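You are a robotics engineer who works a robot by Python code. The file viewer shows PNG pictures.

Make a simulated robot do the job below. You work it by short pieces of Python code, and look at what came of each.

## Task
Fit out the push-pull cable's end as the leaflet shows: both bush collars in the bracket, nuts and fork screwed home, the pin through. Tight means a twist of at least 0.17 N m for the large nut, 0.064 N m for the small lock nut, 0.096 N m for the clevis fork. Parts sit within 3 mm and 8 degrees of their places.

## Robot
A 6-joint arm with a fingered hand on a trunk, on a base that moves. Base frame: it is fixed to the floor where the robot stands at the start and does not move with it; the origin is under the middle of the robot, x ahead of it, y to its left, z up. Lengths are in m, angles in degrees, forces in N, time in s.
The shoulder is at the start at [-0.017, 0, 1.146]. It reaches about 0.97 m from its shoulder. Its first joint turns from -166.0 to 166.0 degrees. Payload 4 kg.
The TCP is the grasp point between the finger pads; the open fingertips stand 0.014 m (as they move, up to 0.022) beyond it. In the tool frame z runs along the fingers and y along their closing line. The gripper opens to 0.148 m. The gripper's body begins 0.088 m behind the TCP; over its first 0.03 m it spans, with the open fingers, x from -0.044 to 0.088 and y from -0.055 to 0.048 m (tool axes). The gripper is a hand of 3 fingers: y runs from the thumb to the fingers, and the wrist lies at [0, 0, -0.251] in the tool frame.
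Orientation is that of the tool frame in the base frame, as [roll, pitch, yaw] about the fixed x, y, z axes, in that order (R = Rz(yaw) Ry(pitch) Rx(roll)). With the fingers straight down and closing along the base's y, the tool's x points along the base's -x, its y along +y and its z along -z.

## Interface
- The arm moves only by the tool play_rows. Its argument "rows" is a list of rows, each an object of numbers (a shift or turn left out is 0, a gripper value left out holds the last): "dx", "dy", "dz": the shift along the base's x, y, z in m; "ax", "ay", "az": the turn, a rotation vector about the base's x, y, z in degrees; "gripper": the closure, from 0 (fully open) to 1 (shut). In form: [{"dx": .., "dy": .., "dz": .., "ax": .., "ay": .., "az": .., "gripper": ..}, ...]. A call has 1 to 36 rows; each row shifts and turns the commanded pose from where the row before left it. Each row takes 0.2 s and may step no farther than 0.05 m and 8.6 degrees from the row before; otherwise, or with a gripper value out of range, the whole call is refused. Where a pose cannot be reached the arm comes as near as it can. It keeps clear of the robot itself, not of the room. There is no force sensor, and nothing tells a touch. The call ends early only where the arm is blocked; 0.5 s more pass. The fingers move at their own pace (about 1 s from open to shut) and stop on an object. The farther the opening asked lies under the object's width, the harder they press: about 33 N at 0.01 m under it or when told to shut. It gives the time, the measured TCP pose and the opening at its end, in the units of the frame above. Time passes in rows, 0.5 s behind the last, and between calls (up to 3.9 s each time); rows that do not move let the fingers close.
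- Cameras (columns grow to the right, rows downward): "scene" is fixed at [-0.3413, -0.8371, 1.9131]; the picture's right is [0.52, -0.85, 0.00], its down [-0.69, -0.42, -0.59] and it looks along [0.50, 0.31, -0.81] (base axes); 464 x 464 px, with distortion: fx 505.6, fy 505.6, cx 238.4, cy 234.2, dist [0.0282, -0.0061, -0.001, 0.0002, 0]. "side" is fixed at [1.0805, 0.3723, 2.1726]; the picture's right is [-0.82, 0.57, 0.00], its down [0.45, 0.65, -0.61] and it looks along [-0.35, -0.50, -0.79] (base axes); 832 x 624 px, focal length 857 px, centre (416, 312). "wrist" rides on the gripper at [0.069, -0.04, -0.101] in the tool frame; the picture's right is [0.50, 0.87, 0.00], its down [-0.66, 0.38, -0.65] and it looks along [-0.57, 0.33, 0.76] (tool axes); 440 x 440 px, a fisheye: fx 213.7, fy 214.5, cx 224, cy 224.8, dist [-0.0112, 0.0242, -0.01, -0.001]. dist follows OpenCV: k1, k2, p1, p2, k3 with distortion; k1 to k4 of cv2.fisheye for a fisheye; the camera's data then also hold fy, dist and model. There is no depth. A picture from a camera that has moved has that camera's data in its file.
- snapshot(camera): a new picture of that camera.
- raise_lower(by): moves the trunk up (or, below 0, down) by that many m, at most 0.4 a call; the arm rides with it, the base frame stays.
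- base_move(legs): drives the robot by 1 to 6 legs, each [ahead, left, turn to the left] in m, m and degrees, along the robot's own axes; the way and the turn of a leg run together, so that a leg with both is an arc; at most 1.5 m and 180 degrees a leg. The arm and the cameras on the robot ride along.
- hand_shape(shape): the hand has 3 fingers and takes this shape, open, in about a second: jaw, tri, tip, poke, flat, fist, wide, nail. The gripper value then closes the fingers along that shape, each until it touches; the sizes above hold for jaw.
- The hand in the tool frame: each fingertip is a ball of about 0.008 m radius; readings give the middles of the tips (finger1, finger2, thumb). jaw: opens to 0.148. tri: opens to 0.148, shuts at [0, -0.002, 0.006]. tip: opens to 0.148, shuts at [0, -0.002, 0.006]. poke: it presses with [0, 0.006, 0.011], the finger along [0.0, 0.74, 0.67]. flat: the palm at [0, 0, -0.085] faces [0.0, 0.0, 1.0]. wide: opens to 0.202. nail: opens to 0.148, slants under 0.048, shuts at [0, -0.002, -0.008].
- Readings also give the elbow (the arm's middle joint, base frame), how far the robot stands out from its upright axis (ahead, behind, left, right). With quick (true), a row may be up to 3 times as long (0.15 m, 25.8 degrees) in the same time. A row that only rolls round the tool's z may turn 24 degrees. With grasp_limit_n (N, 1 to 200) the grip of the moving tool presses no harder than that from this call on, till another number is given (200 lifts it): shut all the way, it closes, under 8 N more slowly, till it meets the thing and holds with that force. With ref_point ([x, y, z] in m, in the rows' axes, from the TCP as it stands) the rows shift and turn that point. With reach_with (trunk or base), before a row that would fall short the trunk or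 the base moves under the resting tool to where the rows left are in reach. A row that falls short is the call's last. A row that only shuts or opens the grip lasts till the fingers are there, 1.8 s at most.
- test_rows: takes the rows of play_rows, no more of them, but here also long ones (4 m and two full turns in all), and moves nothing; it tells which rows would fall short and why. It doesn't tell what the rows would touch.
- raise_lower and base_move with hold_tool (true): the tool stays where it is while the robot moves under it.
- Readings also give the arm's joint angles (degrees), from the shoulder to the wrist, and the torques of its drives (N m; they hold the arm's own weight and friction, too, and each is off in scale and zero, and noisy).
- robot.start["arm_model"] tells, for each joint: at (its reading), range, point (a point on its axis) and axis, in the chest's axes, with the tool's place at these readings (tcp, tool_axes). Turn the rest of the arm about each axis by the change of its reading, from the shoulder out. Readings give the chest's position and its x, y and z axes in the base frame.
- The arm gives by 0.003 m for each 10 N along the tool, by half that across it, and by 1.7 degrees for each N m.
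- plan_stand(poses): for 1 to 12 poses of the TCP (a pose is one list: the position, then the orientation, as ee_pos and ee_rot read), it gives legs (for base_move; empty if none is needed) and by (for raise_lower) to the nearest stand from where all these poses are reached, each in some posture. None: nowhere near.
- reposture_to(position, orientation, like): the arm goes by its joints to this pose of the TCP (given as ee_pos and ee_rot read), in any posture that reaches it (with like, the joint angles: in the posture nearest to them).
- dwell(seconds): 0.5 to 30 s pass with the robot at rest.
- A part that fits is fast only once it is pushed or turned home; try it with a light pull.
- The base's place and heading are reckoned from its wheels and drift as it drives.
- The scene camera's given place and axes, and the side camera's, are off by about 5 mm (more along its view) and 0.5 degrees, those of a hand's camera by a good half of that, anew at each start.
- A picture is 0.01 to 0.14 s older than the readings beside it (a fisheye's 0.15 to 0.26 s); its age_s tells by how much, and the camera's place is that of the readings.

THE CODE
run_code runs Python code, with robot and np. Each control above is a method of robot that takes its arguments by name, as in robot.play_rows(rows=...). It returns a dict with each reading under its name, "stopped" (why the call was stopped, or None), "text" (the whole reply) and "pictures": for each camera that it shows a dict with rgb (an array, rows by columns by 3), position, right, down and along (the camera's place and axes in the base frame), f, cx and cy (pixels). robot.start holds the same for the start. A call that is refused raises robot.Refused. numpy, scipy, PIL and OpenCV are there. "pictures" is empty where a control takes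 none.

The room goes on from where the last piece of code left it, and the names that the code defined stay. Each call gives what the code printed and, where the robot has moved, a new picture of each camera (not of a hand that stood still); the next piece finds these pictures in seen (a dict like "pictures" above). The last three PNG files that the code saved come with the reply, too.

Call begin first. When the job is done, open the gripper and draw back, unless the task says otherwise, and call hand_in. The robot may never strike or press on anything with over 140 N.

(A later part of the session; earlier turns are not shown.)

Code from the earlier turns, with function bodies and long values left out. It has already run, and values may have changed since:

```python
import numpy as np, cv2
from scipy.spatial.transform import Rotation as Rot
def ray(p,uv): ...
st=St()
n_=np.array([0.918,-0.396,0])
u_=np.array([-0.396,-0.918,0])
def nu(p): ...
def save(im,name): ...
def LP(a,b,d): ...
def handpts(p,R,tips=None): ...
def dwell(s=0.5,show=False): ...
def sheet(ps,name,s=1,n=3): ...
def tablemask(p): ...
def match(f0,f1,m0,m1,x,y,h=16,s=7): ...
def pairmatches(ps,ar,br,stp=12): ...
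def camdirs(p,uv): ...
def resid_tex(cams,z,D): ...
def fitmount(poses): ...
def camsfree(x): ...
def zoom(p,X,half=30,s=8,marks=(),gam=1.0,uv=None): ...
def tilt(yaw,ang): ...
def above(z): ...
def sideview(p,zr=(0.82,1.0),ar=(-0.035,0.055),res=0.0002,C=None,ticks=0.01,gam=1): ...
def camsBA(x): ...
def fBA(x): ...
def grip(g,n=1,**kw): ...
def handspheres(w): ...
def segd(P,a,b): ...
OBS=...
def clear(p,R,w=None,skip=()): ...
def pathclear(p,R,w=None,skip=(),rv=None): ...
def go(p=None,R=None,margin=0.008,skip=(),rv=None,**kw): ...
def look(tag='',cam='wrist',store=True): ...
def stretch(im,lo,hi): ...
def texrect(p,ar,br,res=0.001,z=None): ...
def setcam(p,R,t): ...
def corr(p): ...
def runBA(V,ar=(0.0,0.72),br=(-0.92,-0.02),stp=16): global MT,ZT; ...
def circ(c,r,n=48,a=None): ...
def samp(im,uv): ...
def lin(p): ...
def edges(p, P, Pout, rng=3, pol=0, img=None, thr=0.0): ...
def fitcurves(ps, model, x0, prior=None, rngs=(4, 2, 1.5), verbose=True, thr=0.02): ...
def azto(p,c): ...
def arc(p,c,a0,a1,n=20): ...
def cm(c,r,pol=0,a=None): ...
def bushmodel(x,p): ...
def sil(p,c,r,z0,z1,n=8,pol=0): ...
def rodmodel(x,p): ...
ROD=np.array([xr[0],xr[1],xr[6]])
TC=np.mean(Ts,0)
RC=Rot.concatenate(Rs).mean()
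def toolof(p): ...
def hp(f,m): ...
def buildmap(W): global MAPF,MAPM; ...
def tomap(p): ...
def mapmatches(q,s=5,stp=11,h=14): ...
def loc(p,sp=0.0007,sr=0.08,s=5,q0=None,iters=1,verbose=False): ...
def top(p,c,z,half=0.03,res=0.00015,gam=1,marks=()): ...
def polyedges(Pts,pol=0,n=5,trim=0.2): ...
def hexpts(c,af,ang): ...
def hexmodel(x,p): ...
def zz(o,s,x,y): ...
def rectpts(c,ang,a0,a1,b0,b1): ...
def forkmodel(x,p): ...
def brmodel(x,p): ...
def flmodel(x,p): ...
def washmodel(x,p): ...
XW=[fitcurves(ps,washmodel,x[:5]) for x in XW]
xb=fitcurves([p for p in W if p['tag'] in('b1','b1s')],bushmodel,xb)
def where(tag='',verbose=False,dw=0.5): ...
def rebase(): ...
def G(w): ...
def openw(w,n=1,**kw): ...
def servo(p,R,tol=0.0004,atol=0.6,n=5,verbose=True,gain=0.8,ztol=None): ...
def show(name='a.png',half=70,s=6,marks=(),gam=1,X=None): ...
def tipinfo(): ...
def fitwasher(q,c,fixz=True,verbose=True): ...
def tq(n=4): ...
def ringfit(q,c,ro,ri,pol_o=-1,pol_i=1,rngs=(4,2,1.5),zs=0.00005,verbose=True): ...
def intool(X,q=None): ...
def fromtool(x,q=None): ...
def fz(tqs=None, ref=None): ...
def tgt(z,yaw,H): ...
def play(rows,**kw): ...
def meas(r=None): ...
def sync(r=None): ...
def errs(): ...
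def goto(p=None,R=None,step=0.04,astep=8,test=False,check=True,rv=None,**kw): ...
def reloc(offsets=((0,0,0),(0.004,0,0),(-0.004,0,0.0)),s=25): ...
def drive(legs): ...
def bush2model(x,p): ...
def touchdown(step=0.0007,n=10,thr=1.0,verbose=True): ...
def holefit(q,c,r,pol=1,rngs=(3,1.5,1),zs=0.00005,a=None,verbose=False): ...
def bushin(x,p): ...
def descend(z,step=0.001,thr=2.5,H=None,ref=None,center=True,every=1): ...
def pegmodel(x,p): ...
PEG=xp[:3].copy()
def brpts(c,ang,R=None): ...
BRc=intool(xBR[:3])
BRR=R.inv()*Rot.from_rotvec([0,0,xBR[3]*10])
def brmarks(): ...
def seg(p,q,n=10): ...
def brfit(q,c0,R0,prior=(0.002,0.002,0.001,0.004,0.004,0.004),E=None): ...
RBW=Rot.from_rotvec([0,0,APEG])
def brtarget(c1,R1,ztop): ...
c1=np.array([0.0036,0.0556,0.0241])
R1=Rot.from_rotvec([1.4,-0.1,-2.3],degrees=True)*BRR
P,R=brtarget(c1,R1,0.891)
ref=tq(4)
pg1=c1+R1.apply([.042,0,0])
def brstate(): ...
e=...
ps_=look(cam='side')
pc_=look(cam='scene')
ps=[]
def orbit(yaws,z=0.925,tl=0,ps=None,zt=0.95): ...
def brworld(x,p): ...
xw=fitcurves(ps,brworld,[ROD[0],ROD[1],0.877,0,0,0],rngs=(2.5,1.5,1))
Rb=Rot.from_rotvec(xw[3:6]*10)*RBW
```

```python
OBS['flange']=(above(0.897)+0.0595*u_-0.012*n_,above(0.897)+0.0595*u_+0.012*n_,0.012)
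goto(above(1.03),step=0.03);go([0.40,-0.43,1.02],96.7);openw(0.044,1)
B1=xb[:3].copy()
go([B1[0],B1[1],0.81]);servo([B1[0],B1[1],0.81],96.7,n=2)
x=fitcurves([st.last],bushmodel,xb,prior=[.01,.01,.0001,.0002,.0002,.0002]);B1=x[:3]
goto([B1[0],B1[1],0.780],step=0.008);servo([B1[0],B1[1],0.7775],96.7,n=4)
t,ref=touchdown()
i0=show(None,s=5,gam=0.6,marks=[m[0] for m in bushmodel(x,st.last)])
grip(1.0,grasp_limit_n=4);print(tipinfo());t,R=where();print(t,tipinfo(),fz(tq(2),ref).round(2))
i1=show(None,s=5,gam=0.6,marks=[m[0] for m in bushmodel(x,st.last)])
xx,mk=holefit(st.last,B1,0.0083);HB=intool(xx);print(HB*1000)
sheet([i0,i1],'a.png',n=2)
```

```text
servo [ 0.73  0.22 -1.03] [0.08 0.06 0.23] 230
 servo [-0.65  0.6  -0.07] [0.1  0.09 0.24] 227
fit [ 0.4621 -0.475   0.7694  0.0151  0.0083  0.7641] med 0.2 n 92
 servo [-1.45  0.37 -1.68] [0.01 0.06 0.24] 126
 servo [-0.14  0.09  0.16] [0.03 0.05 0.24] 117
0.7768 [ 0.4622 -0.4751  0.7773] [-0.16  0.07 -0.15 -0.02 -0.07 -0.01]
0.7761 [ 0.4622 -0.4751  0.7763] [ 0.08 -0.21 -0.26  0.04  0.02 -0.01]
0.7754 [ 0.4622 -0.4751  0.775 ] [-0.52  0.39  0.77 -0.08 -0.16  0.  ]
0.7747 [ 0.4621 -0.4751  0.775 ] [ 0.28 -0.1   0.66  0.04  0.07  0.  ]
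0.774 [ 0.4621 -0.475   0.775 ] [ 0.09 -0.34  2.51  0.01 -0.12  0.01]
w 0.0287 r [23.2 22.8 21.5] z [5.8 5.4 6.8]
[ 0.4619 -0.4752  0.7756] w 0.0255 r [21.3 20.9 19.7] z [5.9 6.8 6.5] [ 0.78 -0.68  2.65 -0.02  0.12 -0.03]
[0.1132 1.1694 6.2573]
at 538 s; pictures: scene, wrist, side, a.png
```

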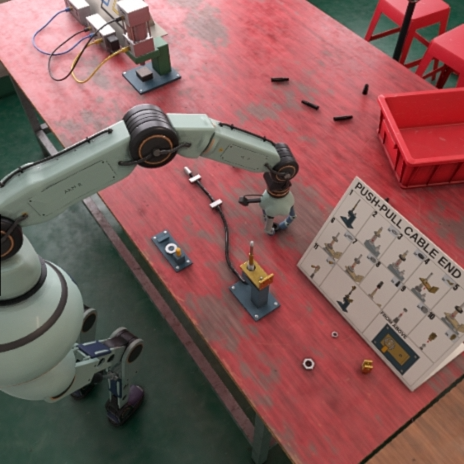

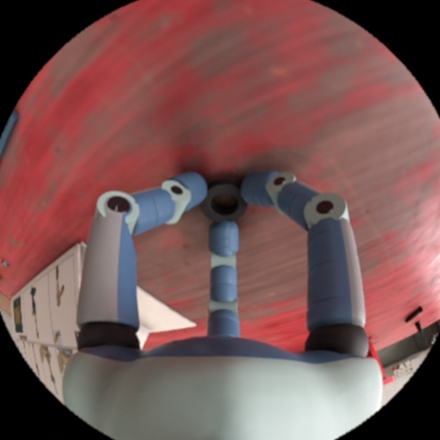

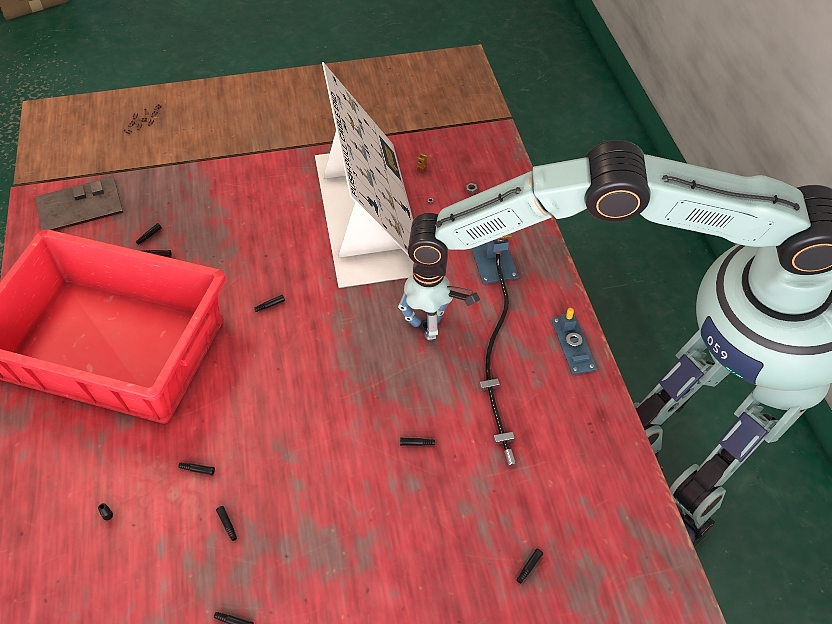

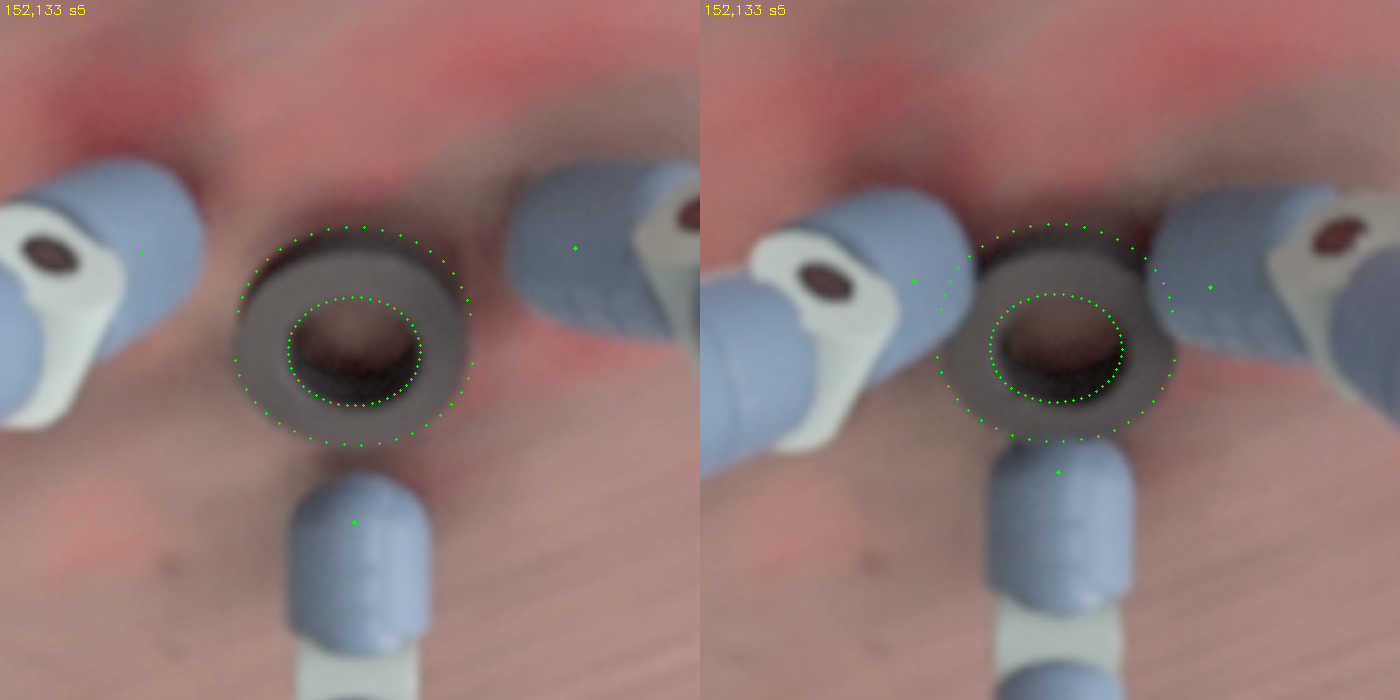

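```python
goto(st.p+[0,0,0.03],step=0.008,check=False)
go([0.42,-0.46,1.02],step=0.03);go(tgt(1.012,96.7,HB),step=0.03);t,R=where()
xx,mk=holefit(st.last,fromtool(HB),0.0081,a=(60,300,24));print(intool(xx)*1000,tipinfo());ims=[show(None,s=7,half=40,gam=0.6,marks=mk)]
assert st.r['grip_width']>0.02
st.p=t;goto(tgt(1.006,96.7,HB),check=False);goto(tgt(0.93,96.7,HB),step=0.012,check=False)
goto(tgt(0.912,96.7,HB),step=0.006,check=False);servo(tgt(0.912,96.7,HB),96.7,n=3,tol=0.0003,ztol=0.002);ims.append(show(None,s=7,half=40,gam=0.6,marks=[circ(fromtool(HB),0.015)]))
ok,ref=descend(0.8955,0.0015,H=HB);print(ok);ims.append(show(None,s=7,half=40,gam=0.6,marks=[circ(fromtool(HB),0.015)]))
sheet(ims,'a.png')
```

```text
[-1.0844  2.2054  6.2577] w 0.0266 r [20.8 21.7 20.8] z [4.9 5.6 5.9]
 servo [0.43 1.21 1.24] [0.01 0.   0.27] 427
 servo [-0.45 -0.48 -0.17] [0.05 0.02 0.28] 429
 servo [-0.37 -0.45 -0.07] [0.03 0.01 0.28] 431
0.9105 [ 0.2456 -0.5207  0.91  ] [0.32 0.53] [-0.08  0.24 -0.18 -0.04 -0.04  0.01] w 0.0255 r [21.4 20.8 20.4] z [5.3 5.8 6.2]
0.909 [ 0.2459 -0.5213  0.9084] [ 0.6  -0.04] [ 0.1   0.09 -0.15  0.   -0.01  0.02] w 0.0255 r [21.4 20.8 20.4] z [5.3 5.8 6.2]
0.9075 [ 0.2458 -0.5212  0.9068] [0.53 0.04] [-0.21  0.32 -0.2  -0.06 -0.08  0.02] w 0.0262 r [21.4 20.8 20.4] z [5.3 5.8 6.2]
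0.906 [ 0.2458 -0.5213  0.9059] [ 0.53 -0.03] [ 0.08  0.   -0.04  0.01 -0.01  0.  ] w 0.0262 r [21.4 20.8 20.4] z [5.3 5.8 6.2]
0.9045 [ 0.245  -0.5217  0.9049] [-0.22 -0.5 ] [ 0.34  0.27  0.13  0.02 -0.01  0.02] w 0.0262 r [21.4 20.8 20.4] z [5.3 5.8 6.2]
0.903 [ 0.2452 -0.5218  0.9035] [-0.09 -0.55] [ 0.06  0.22 -0.02  0.01 -0.06  0.01] w 0.0262 r [21.4 20.8 20.4] z [5.3 5.8 6.2]
0.9015 [ 0.2449 -0.5211  0.9015] [-0.35  0.13] [ 0.31  0.11  0.03 -0.01 -0.01  0.01] w 0.0262 r [21.4 20.8 20.4] z [5.3 5.8 6.2]
0.9 [ 0.2449 -0.521   0.9005] [-0.36  0.25] [ 0.41 -0.19 -0.05  0.06  0.07 -0.01] w 0.0262 r [21.4 20.8 20.4] z [5.3 5.8 6.2]
0.8985 [ 0.245  -0.5211  0.8985] [-0.27  0.12] [ 0.25  0.03 -0.1   0.03  0.04  0.  ] w 0.0262 r [21.4 20.8 20.4] z [5.3 5.8 6.2]
0.897 [ 0.2447 -0.5204  0.8972] [-0.58  0.84] [ 1.14 -0.67  0.58  0.01 -0.02  0.02] w 0.0266 r [20.8 21.6 20.4] z [5.7 6.5 6.2]
0.8955 [ 0.2451 -0.5212  0.8951] [-0.14  0.05] [ 0.17 -0.23  0.28  0.09  0.06  0.  ] w 0.0259 r [22.1 21.7 20.4] z [5.6 6.3 6.2]
True
at 568 s; pictures: scene, wrist, side, a.png
```

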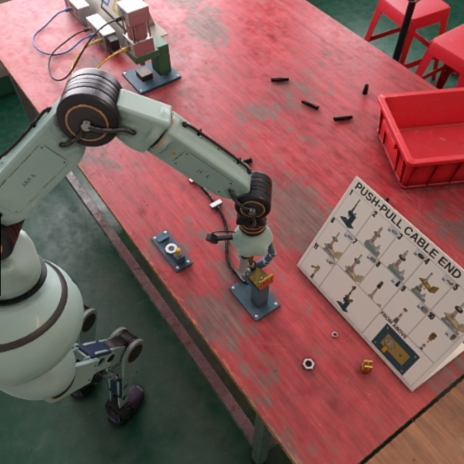

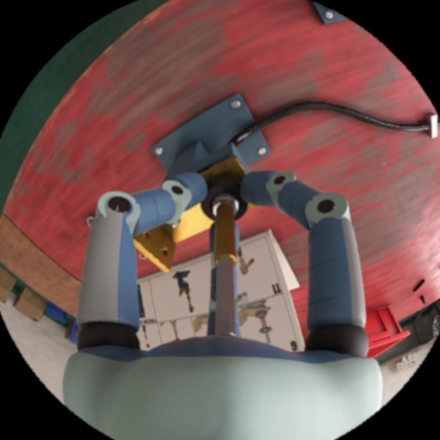

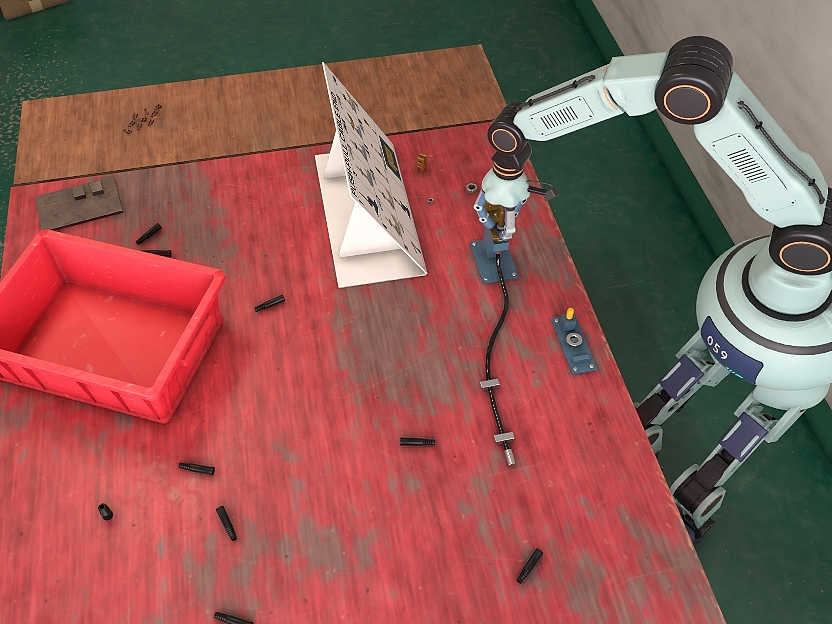

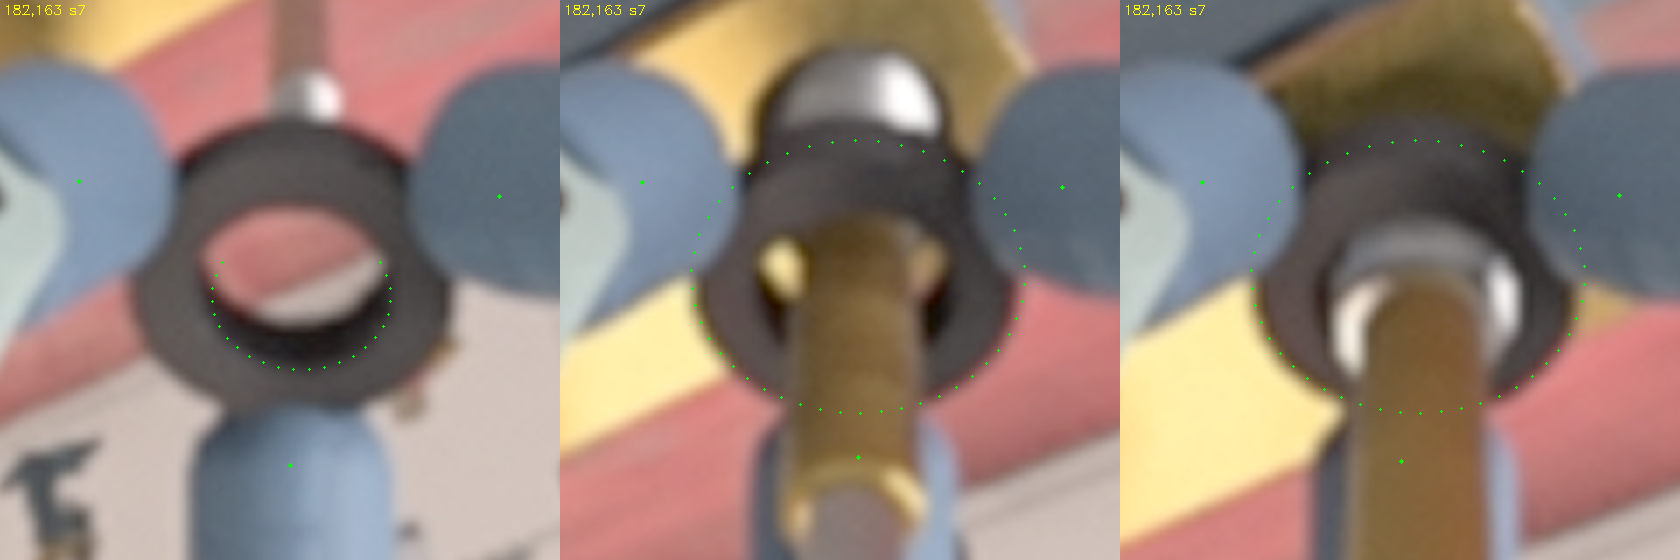

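```python
openw(0.046,1);dwell(0.8);goto(above(0.935),step=0.012);openw(0.10,1)
ps=orbit([126,36,-54],0.935);orbit([-54,20],tl=33,ps=ps,zt=0.955)
def btop(x,p):
    c=x[:3];return [cm(c,0.0149,1,arc(p,c,95,150,12)),cm(c,0.0149,1,arc(p,c,-150,-95,12)),cm([x[0],x[1],x[3]],0.0149,1,arc(p,c,-80,80,20))]
x=fitcurves(ps,btop,[ROD[0],ROD[1],0.8836,0.878],rngs=(3,1.5,1))
sheet([zoom(p,above(0.882),36,7,[m[0] for m in btop(x,p)],gam=0.6) for p in ps],'a.png')
```

```text
fit [ 0.2465 -0.5213  0.8845  0.8784] med 0.19 n 214
at 592 s; pictures: scene, wrist, side, a.png
```

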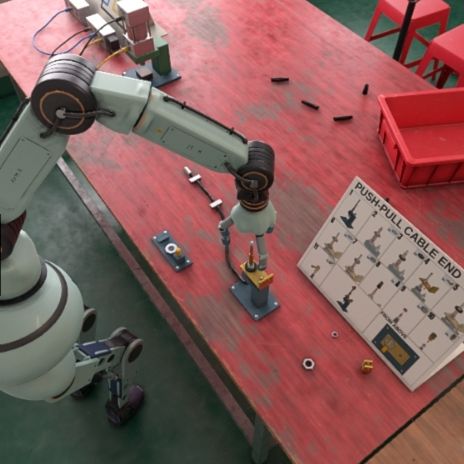

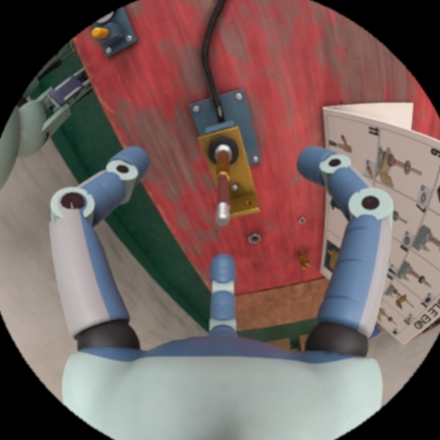

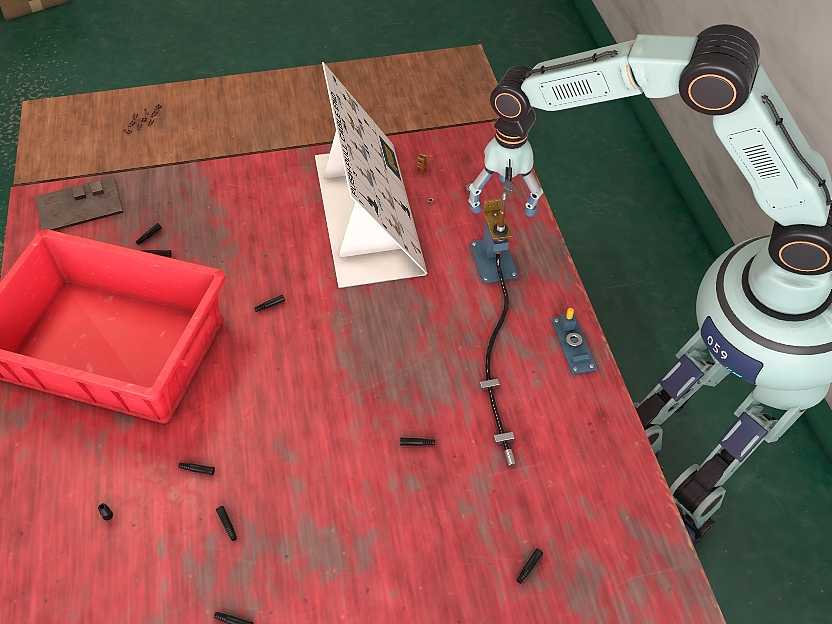

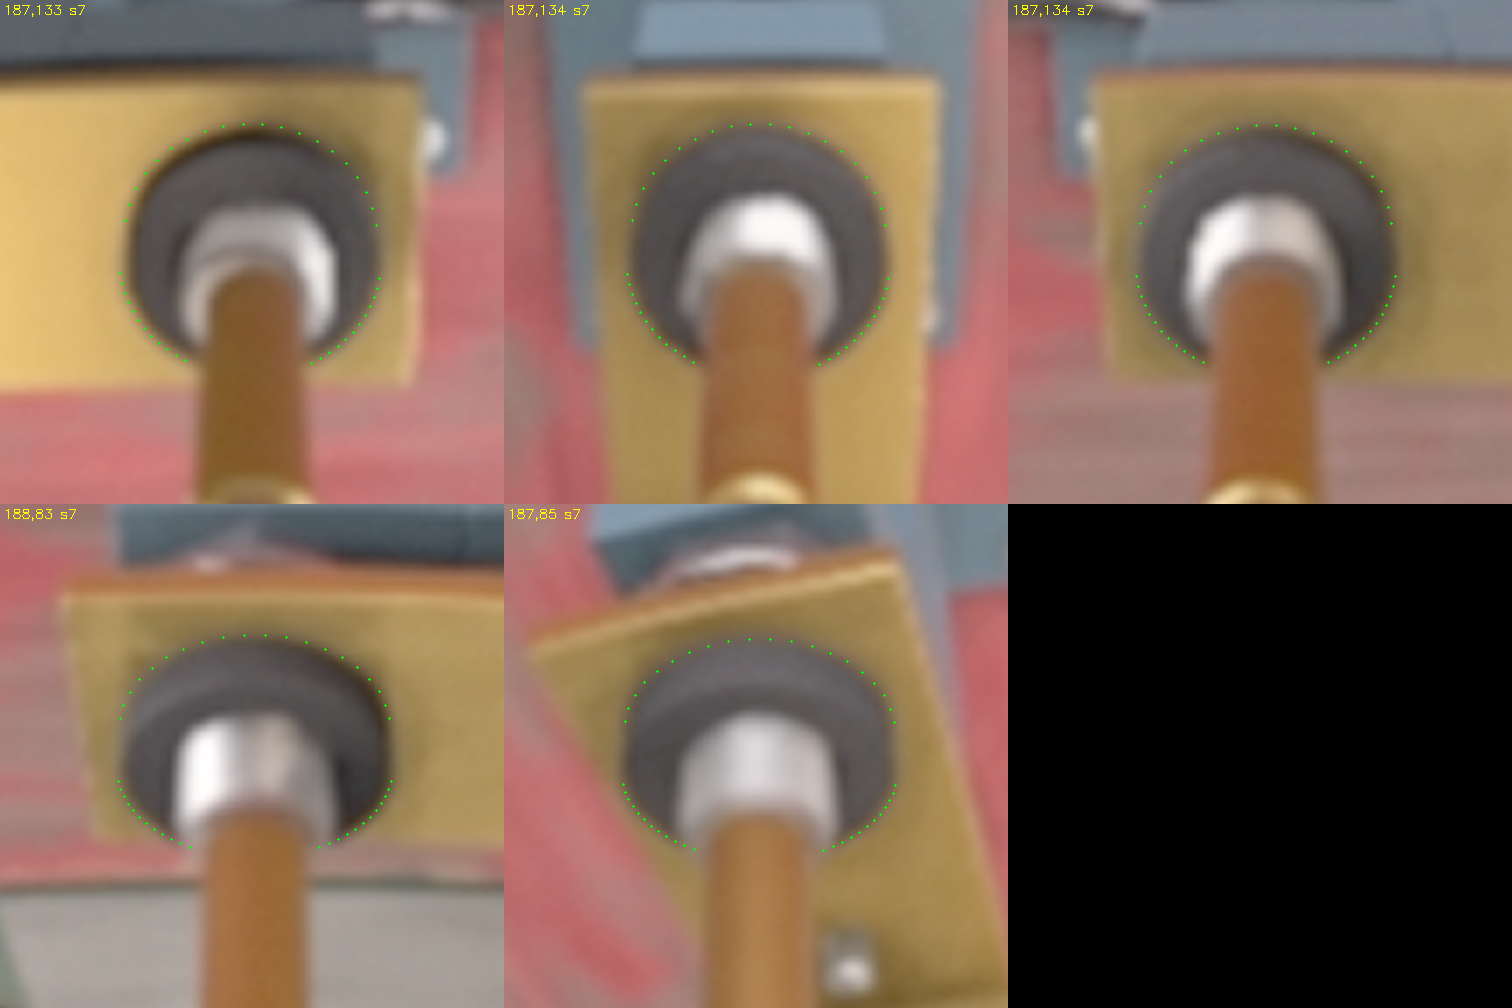

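```python
goto(above(1.03),step=0.03);go([0.26,-0.33,1.0],96.7);openw(0.036,1);dwell(1.0)
w2=XW[1][:3].copy()
go([w2[0],w2[1],0.86]);go([w2[0],w2[1],0.825],margin=0.004);servo([w2[0],w2[1],0.825],96.7,n=2)
print(tipinfo(),pathclear([w2[0],w2[1],0.781],96.7,skip=('table',)))
goto([w2[0],w2[1],0.79],step=0.008);servo([w2[0],w2[1],0.788],96.7,n=3)
x=fitwasher(st.last,w2);w2=x[:3]
servo([w2[0],w2[1],0.785],96.7,n=3)
t,ref=touchdown(thr=0.7)
show('a.png',s=6,marks=[circ(w2,0.0162)])
```

```text
servo [-0.51 -0.16  0.15] [0.05 0.16 0.04] 32
 servo [-0.47 -0.15 -0.03] [0.05 0.16 0.06] 34
w 0.0352 r [25.  25.5 25.9] z [5.6 6.  5.3] (np.float64(0.0206), 'pin')
 servo [ 0.06  0.62 -2.12] [0.08 0.12 0.07] 21
 servo [ 0.21 -0.45  0.51] [0.07 0.24 0.07] 18
 servo [-0.48  0.32 -0.58] [0.15 0.06 0.1 ] 20
fit [ 0.2446 -0.2723  0.7772  0.016   0.0086] med 0.11 n 65
 servo [-0.39  0.36 -3.57] [0.15 0.06 0.1 ] 20
 servo [-0.14  0.29  0.38] [0.19 0.16 0.14] 19
0.7843 [ 0.2447 -0.2727  0.7839] [ 0.13 -0.43 -0.11  0.08  0.08 -0.01]
0.7836 [ 0.2457 -0.2723  0.7822] [ 0.42 -0.36 -0.45  0.08  0.11 -0.01]
0.7829 [ 0.2457 -0.2723  0.7823] [ 0.19 -0.18 -0.34  0.05  0.04  0.  ]
0.7822 [ 0.2456 -0.2723  0.7817] [ 0.35 -0.63 -0.26  0.12  0.13 -0.01]
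0.7815 [ 0.2459 -0.2723  0.7805] [-0.04 -0.12  1.08 -0.03  0.15 -0.02]
at 614 s; pictures: scene, wrist, side, a.png
```

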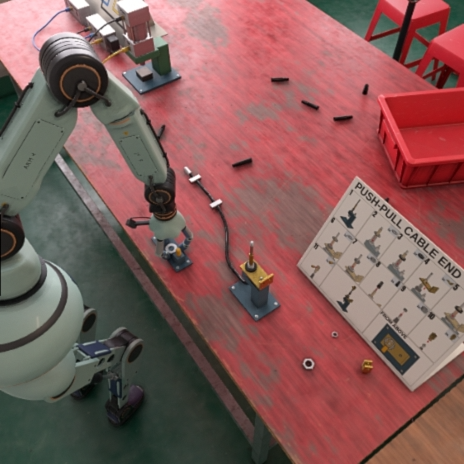

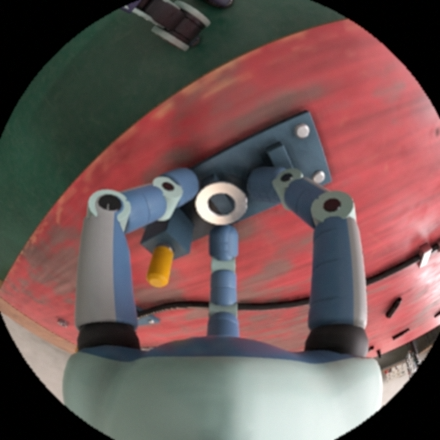

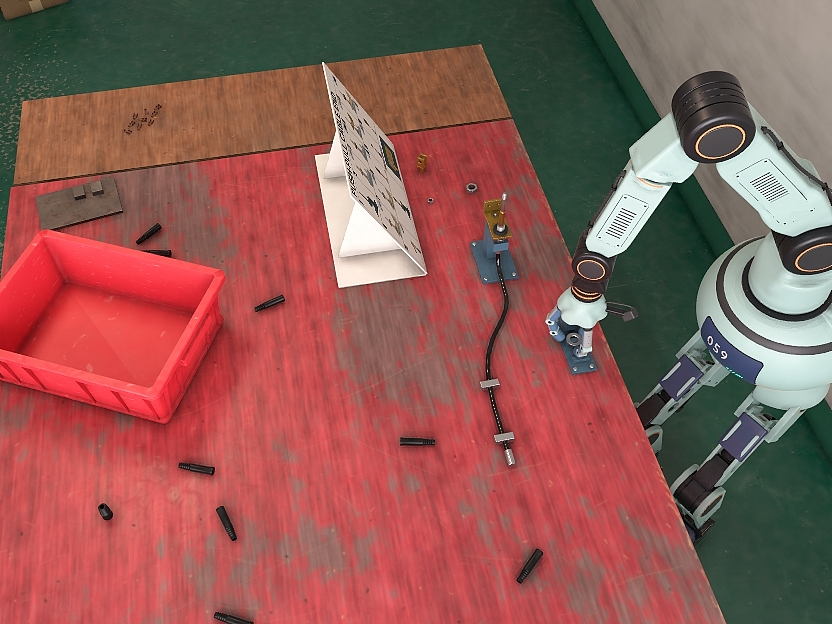

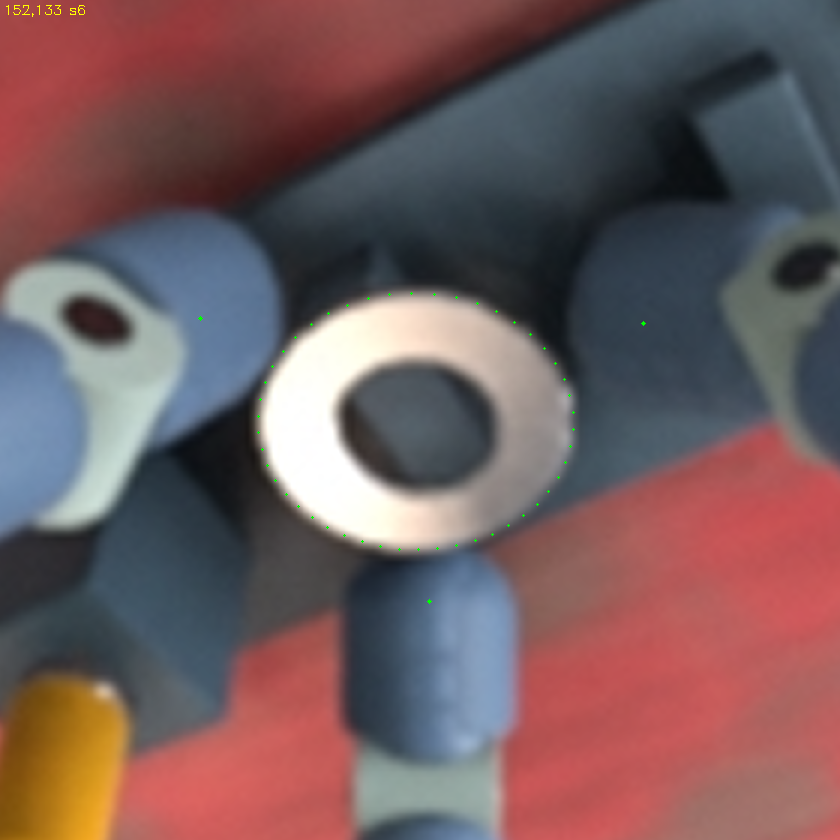

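```python
grip(1.0,grasp_limit_n=4);where();print(tipinfo())
x,mk=ringfit(st.last,w2,0.0162,0.0084);HW=intool(x);print('in tool',HW*1000);ims=[show(None,marks=mk,s=6,half=45)]
T=np.array(st.r['fingertips']);assert abs(np.hypot(T[:,0],T[:,1]).mean()-0.0218)<0.0015 and T[:,2].mean()>0.005
goto(st.p+[0,0,0.06],step=0.008,check=False);where()
x,mk=ringfit(st.last,fromtool(HW),0.0162,0.0084);HW=intool(x);print('in tool',HW*1000,tipinfo());ims.append(show(None,marks=mk,s=6,half=45))
assert st.r['grip_width']>0.025
go([st.p[0],st.p[1]-0.05,1.01],step=0.025);go(tgt(1.005,96.7,HW),step=0.025);servo(tgt(1.005,96.7,HW),96.7,n=2,tol=0.001)
goto(tgt(0.906,96.7,HW),step=0.012);servo(tgt(0.906,96.7,HW),96.7,n=4,tol=0.0003,ztol=0.001)
ok,ref=descend(0.8953,0.0015,H=HW);print(ok);ims.append(show(None,s=6,half=45,marks=[circ(fromtool(HW),0.0162)]))
sheet(ims,'a.png')
```

```text
w 0.0281 r [20.9 21.5 22.6] z [6.3 5.6 6.5]
fit [ 0.2446 -0.2726  0.7772] med 0.21 n 51
in tool [ 0.0137 -1.0221  3.1186]
fit [ 0.2449 -0.2719  0.8374] med 0.36 n 51
in tool [ 0.3031 -0.6321  3.1277] w 0.0288 r [22.3 21.3 22.6] z [5.4 6.5 6.5]
 servo [1.9  0.52 1.96] [0.02 0.16 0.12] 709
 servo [-1.54 -0.79 -0.56] [0.06 0.17 0.13] 712
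 servo [-1.68 -1.04 -1.58] [-0.02  0.12  0.14] 419
 servo [-0.32 -0.12 -0.09] [-0.03  0.14  0.13] 413
 servo [-0.41 -0.21 -0.14] [0.   0.13 0.14] 415
 servo [-0.32 -0.23 -0.17] [0.01 0.16 0.13] 407
0.9045 [ 0.2466 -0.5214  0.905 ] [-0.45 -0.16] [-0.05 -0.19 -0.31  0.04 -0.04  0.02] w 0.0289 r [22.  21.1 22.6] z [5.9 5.9 6.5]
0.903 [ 0.2466 -0.5215  0.903 ] [-0.52 -0.27] [ 0.12 -0.39 -0.45  0.08 -0.01  0.03] w 0.0289 r [22.  21.1 22.6] z [5.9 5.9 6.5]
0.9015 [ 0.2466 -0.5216  0.902 ] [-0.46 -0.34] [ 0.14 -0.47 -0.5   0.1  -0.01  0.01] w 0.0289 r [22.  21.1 22.6] z [5.9 5.9 6.5]
0.9 [ 0.2474 -0.5208  0.8999] [0.35 0.41] [ 0.15 -0.25 -0.44  0.05  0.02  0.  ] w 0.0289 r [22.  21.1 22.6] z [5.9 5.9 6.5]
0.8985 [ 0.2475 -0.5211  0.8984] [0.43 0.18] [ 0.46 -0.74 -0.41  0.17  0.09  0.01] w 0.0289 r [22.  21.1 22.6] z [5.9 5.9 6.5]
0.897 [ 0.2475 -0.5211  0.8974] [0.47 0.1 ] [ 0.24 -0.46 -0.4   0.15  0.08  0.  ] w 0.0292 r [21.5 21.7 22.6] z [4.1 5.6 6.5]
0.8955 [ 0.2474 -0.521   0.8959] [0.33 0.19] [ 0.59 -0.65 -0.5   0.21  0.12  0.02] w 0.0298 r [21.5 21.5 22.6] z [4.1 4.5 6.4]
0.8953 [ 0.2474 -0.521   0.8959] [0.32 0.19] [ 0.04 -0.41 -0.33  0.15  0.    0.01] w 0.0294 r [21.5 21.6 21.9] z [4.1 5.8 6. ]
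True
at 642 s; pictures: scene, wrist, side, a.png
```

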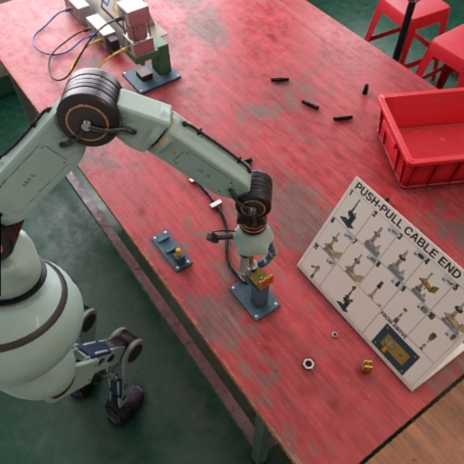

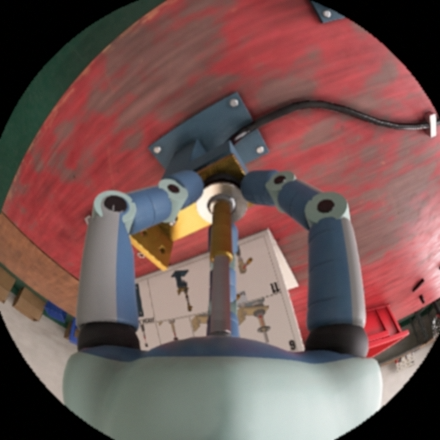

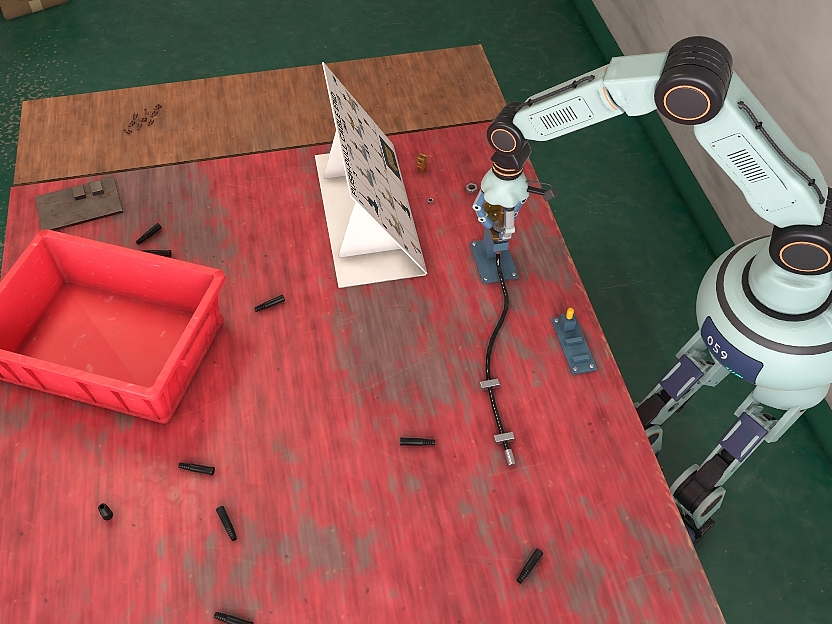

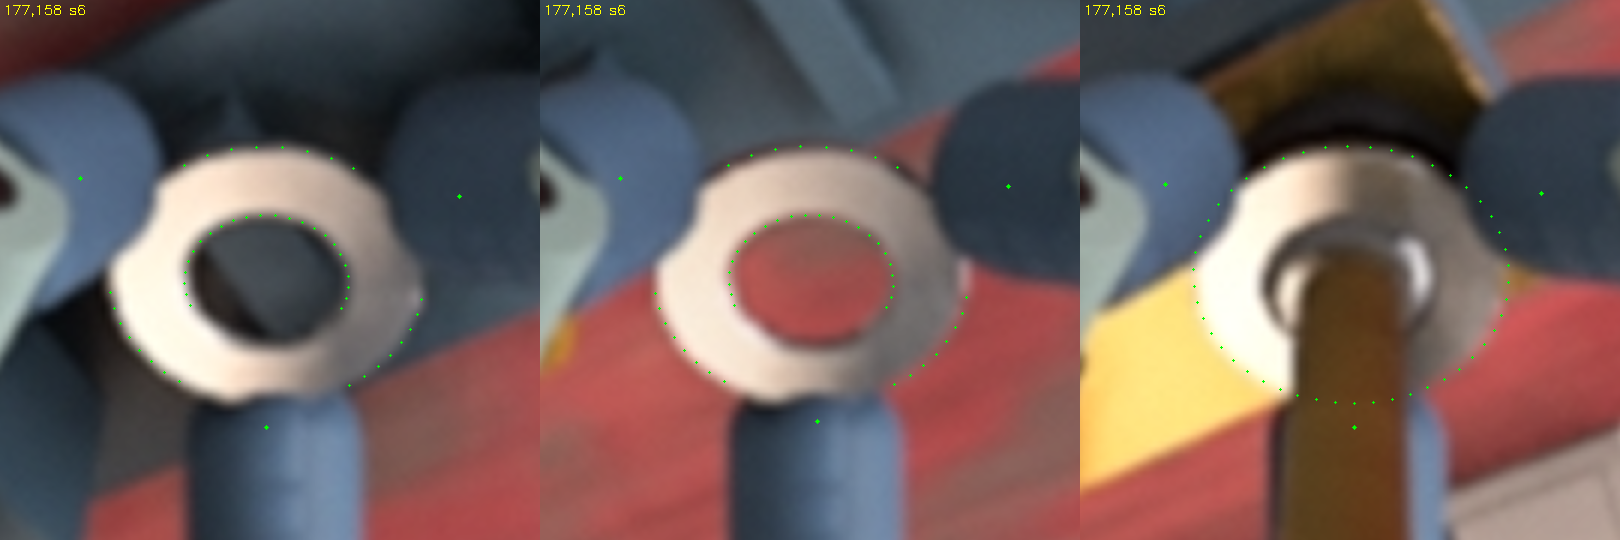

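```python
openw(0.048,1);dwell(0.8);goto(above(0.935),step=0.012);openw(0.10,1)
ps=orbit([126,36,-54],0.935);orbit([-54,20],tl=33,ps=ps,zt=0.955)
def wtop(x,p):
    c=x[:3];return [cm(c,0.0161,-1,arc(p,c,-150,150,36))]
x=fitcurves(ps,wtop,[ROD[0],ROD[1],0.8875],rngs=(2,1.5,1))
sheet([zoom(p,above(0.887),36,7,[m[0] for m in wtop(x,p)],gam=0.8) for p in ps],'a.png')
sheet([sideview(p,zr=(0.86,0.92),res=0.0001,ar=(-0.03,0.03),ticks=0.005) for p in ps[3:]],'b.png',n=2)
goto(above(1.03),step=0.03)
```

```text
fit [ 0.247  -0.5206  0.8871] med 0.2 n 178
at 667 s; pictures: scene, wrist, side, a.png, b.png
```

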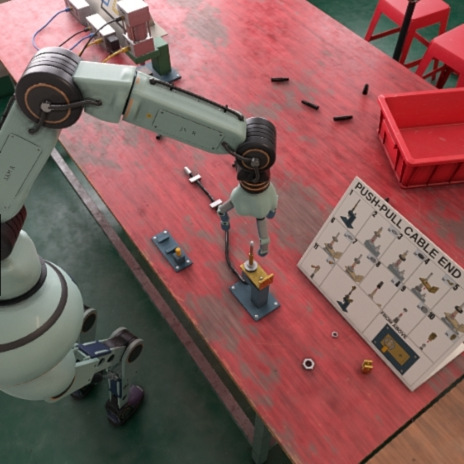

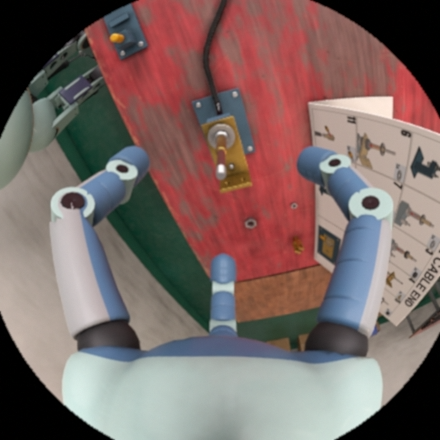

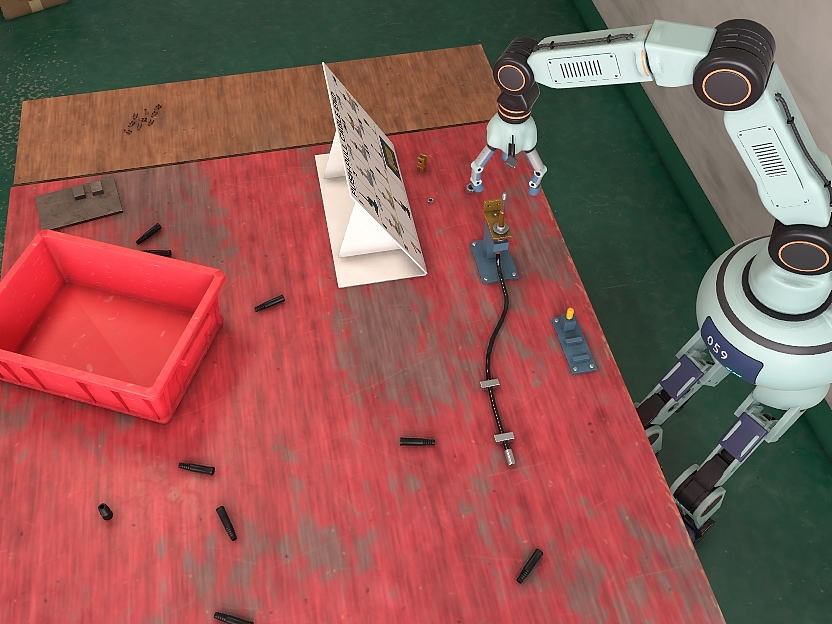

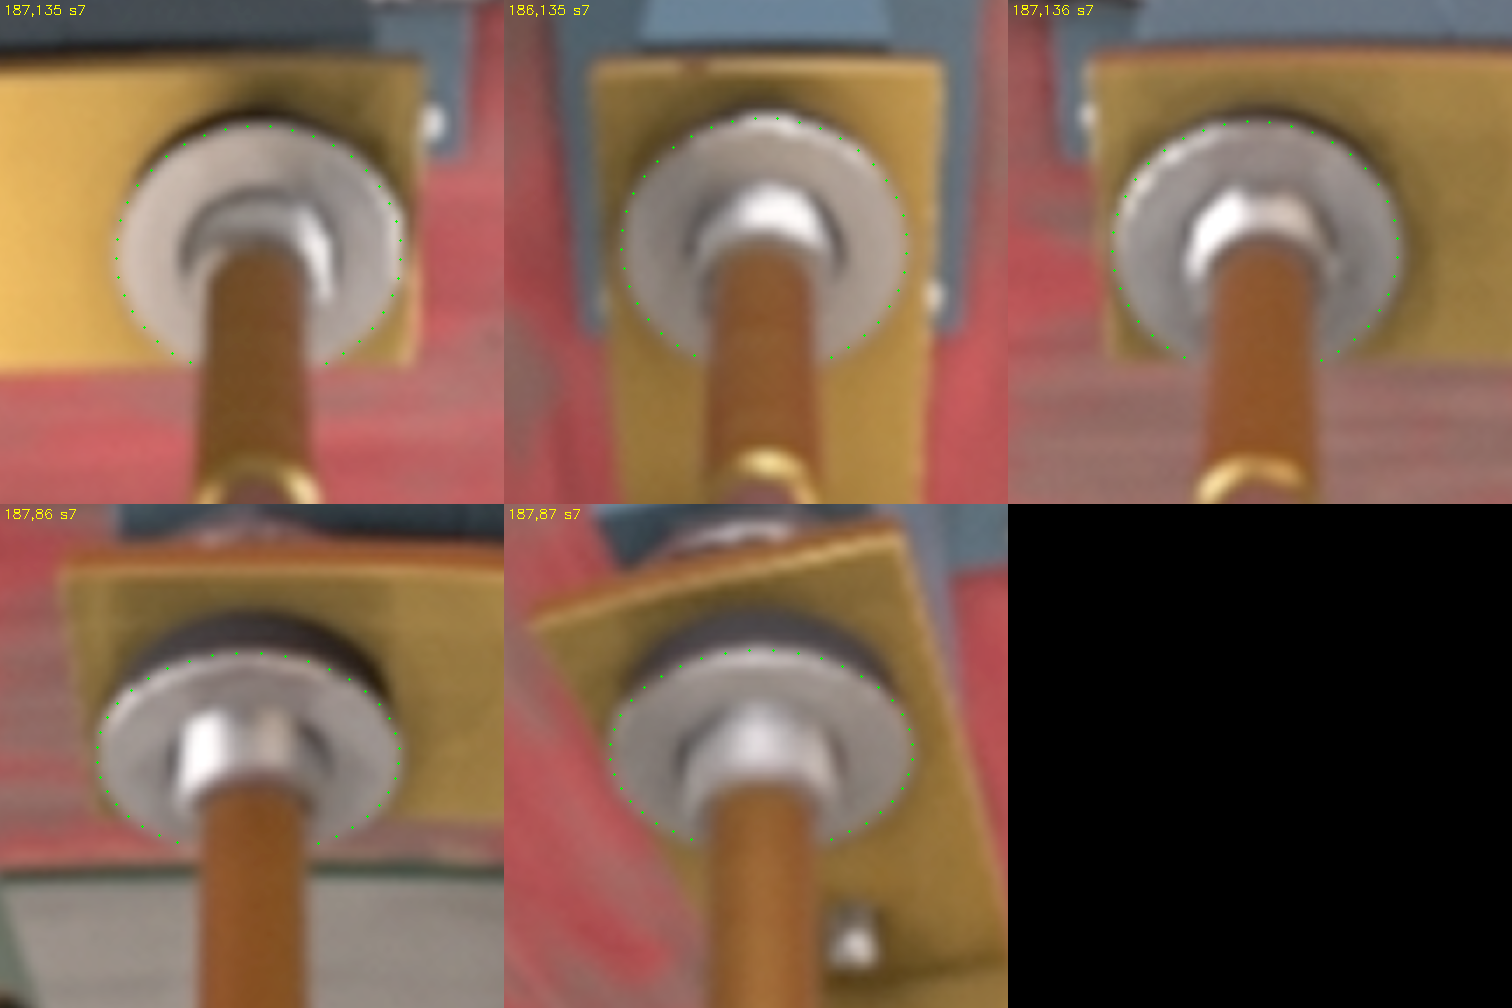

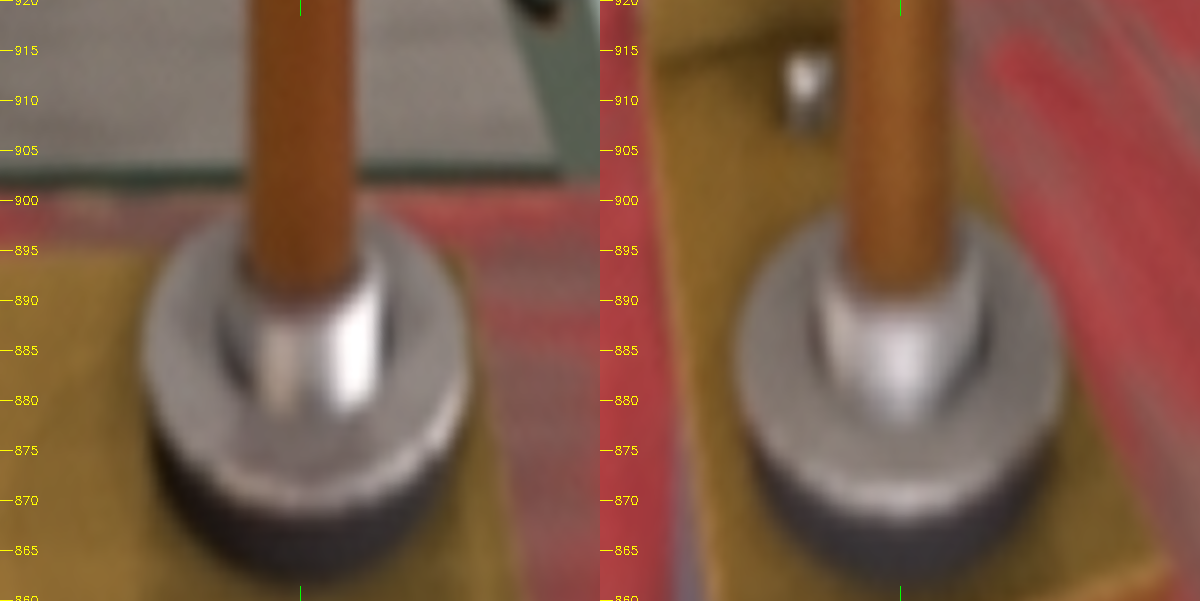

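```python
qt=setcam(st.last,RC.as_matrix(),TC)
def onx(uv,x0=0.009):
    d=ray(qt,uv);return (TC+d*(x0-TC[0])/d[0])*1000
print('w=.0296 distal',onx((175.5,189)),'middle',onx((116,205)))
print('w=.046 distal',onx((160.5,183.5)),'middle',onx((101,202)))
print('w=.148 distal',onx((91,156)),'middle',onx((77,201)))
go([0.30,-0.33,1.04],96.7)
drive([[-0.093,-0.221,0]])
reloc()
```

```text
w=.0296 distal [  9.     -31.5328 -15.211 ] middle [  9.     -52.1681 -42.0895]
w=.046 distal [  9.     -39.4414 -16.1873] middle [  9.     -58.0584 -43.919 ]
w=.148 distal [  9.     -77.2481 -18.509 ] middle [  9.     -66.456  -48.6279]
None [-0.1247, -0.2913, -0.4] [0.386, 0.299, 0.347, 0.327]
loc n 587 d [ 0.44  0.03 -0.2 ] [-0.07 -0.02 -0.02] med 0.08
loc n 580 d [0.58 0.5  0.25] [0.01 0.06 0.14] med 0.07
loc n 566 d [-0.73  0.14  0.89] [-0.1   0.   -0.07] med 0.07
OM [-0.05  0.02  0.11] [ 0.0001  0.001  -0.0003] shift here [0.0006 0.0014 0.0003]
at 675 s; pictures: scene, wrist, side
```

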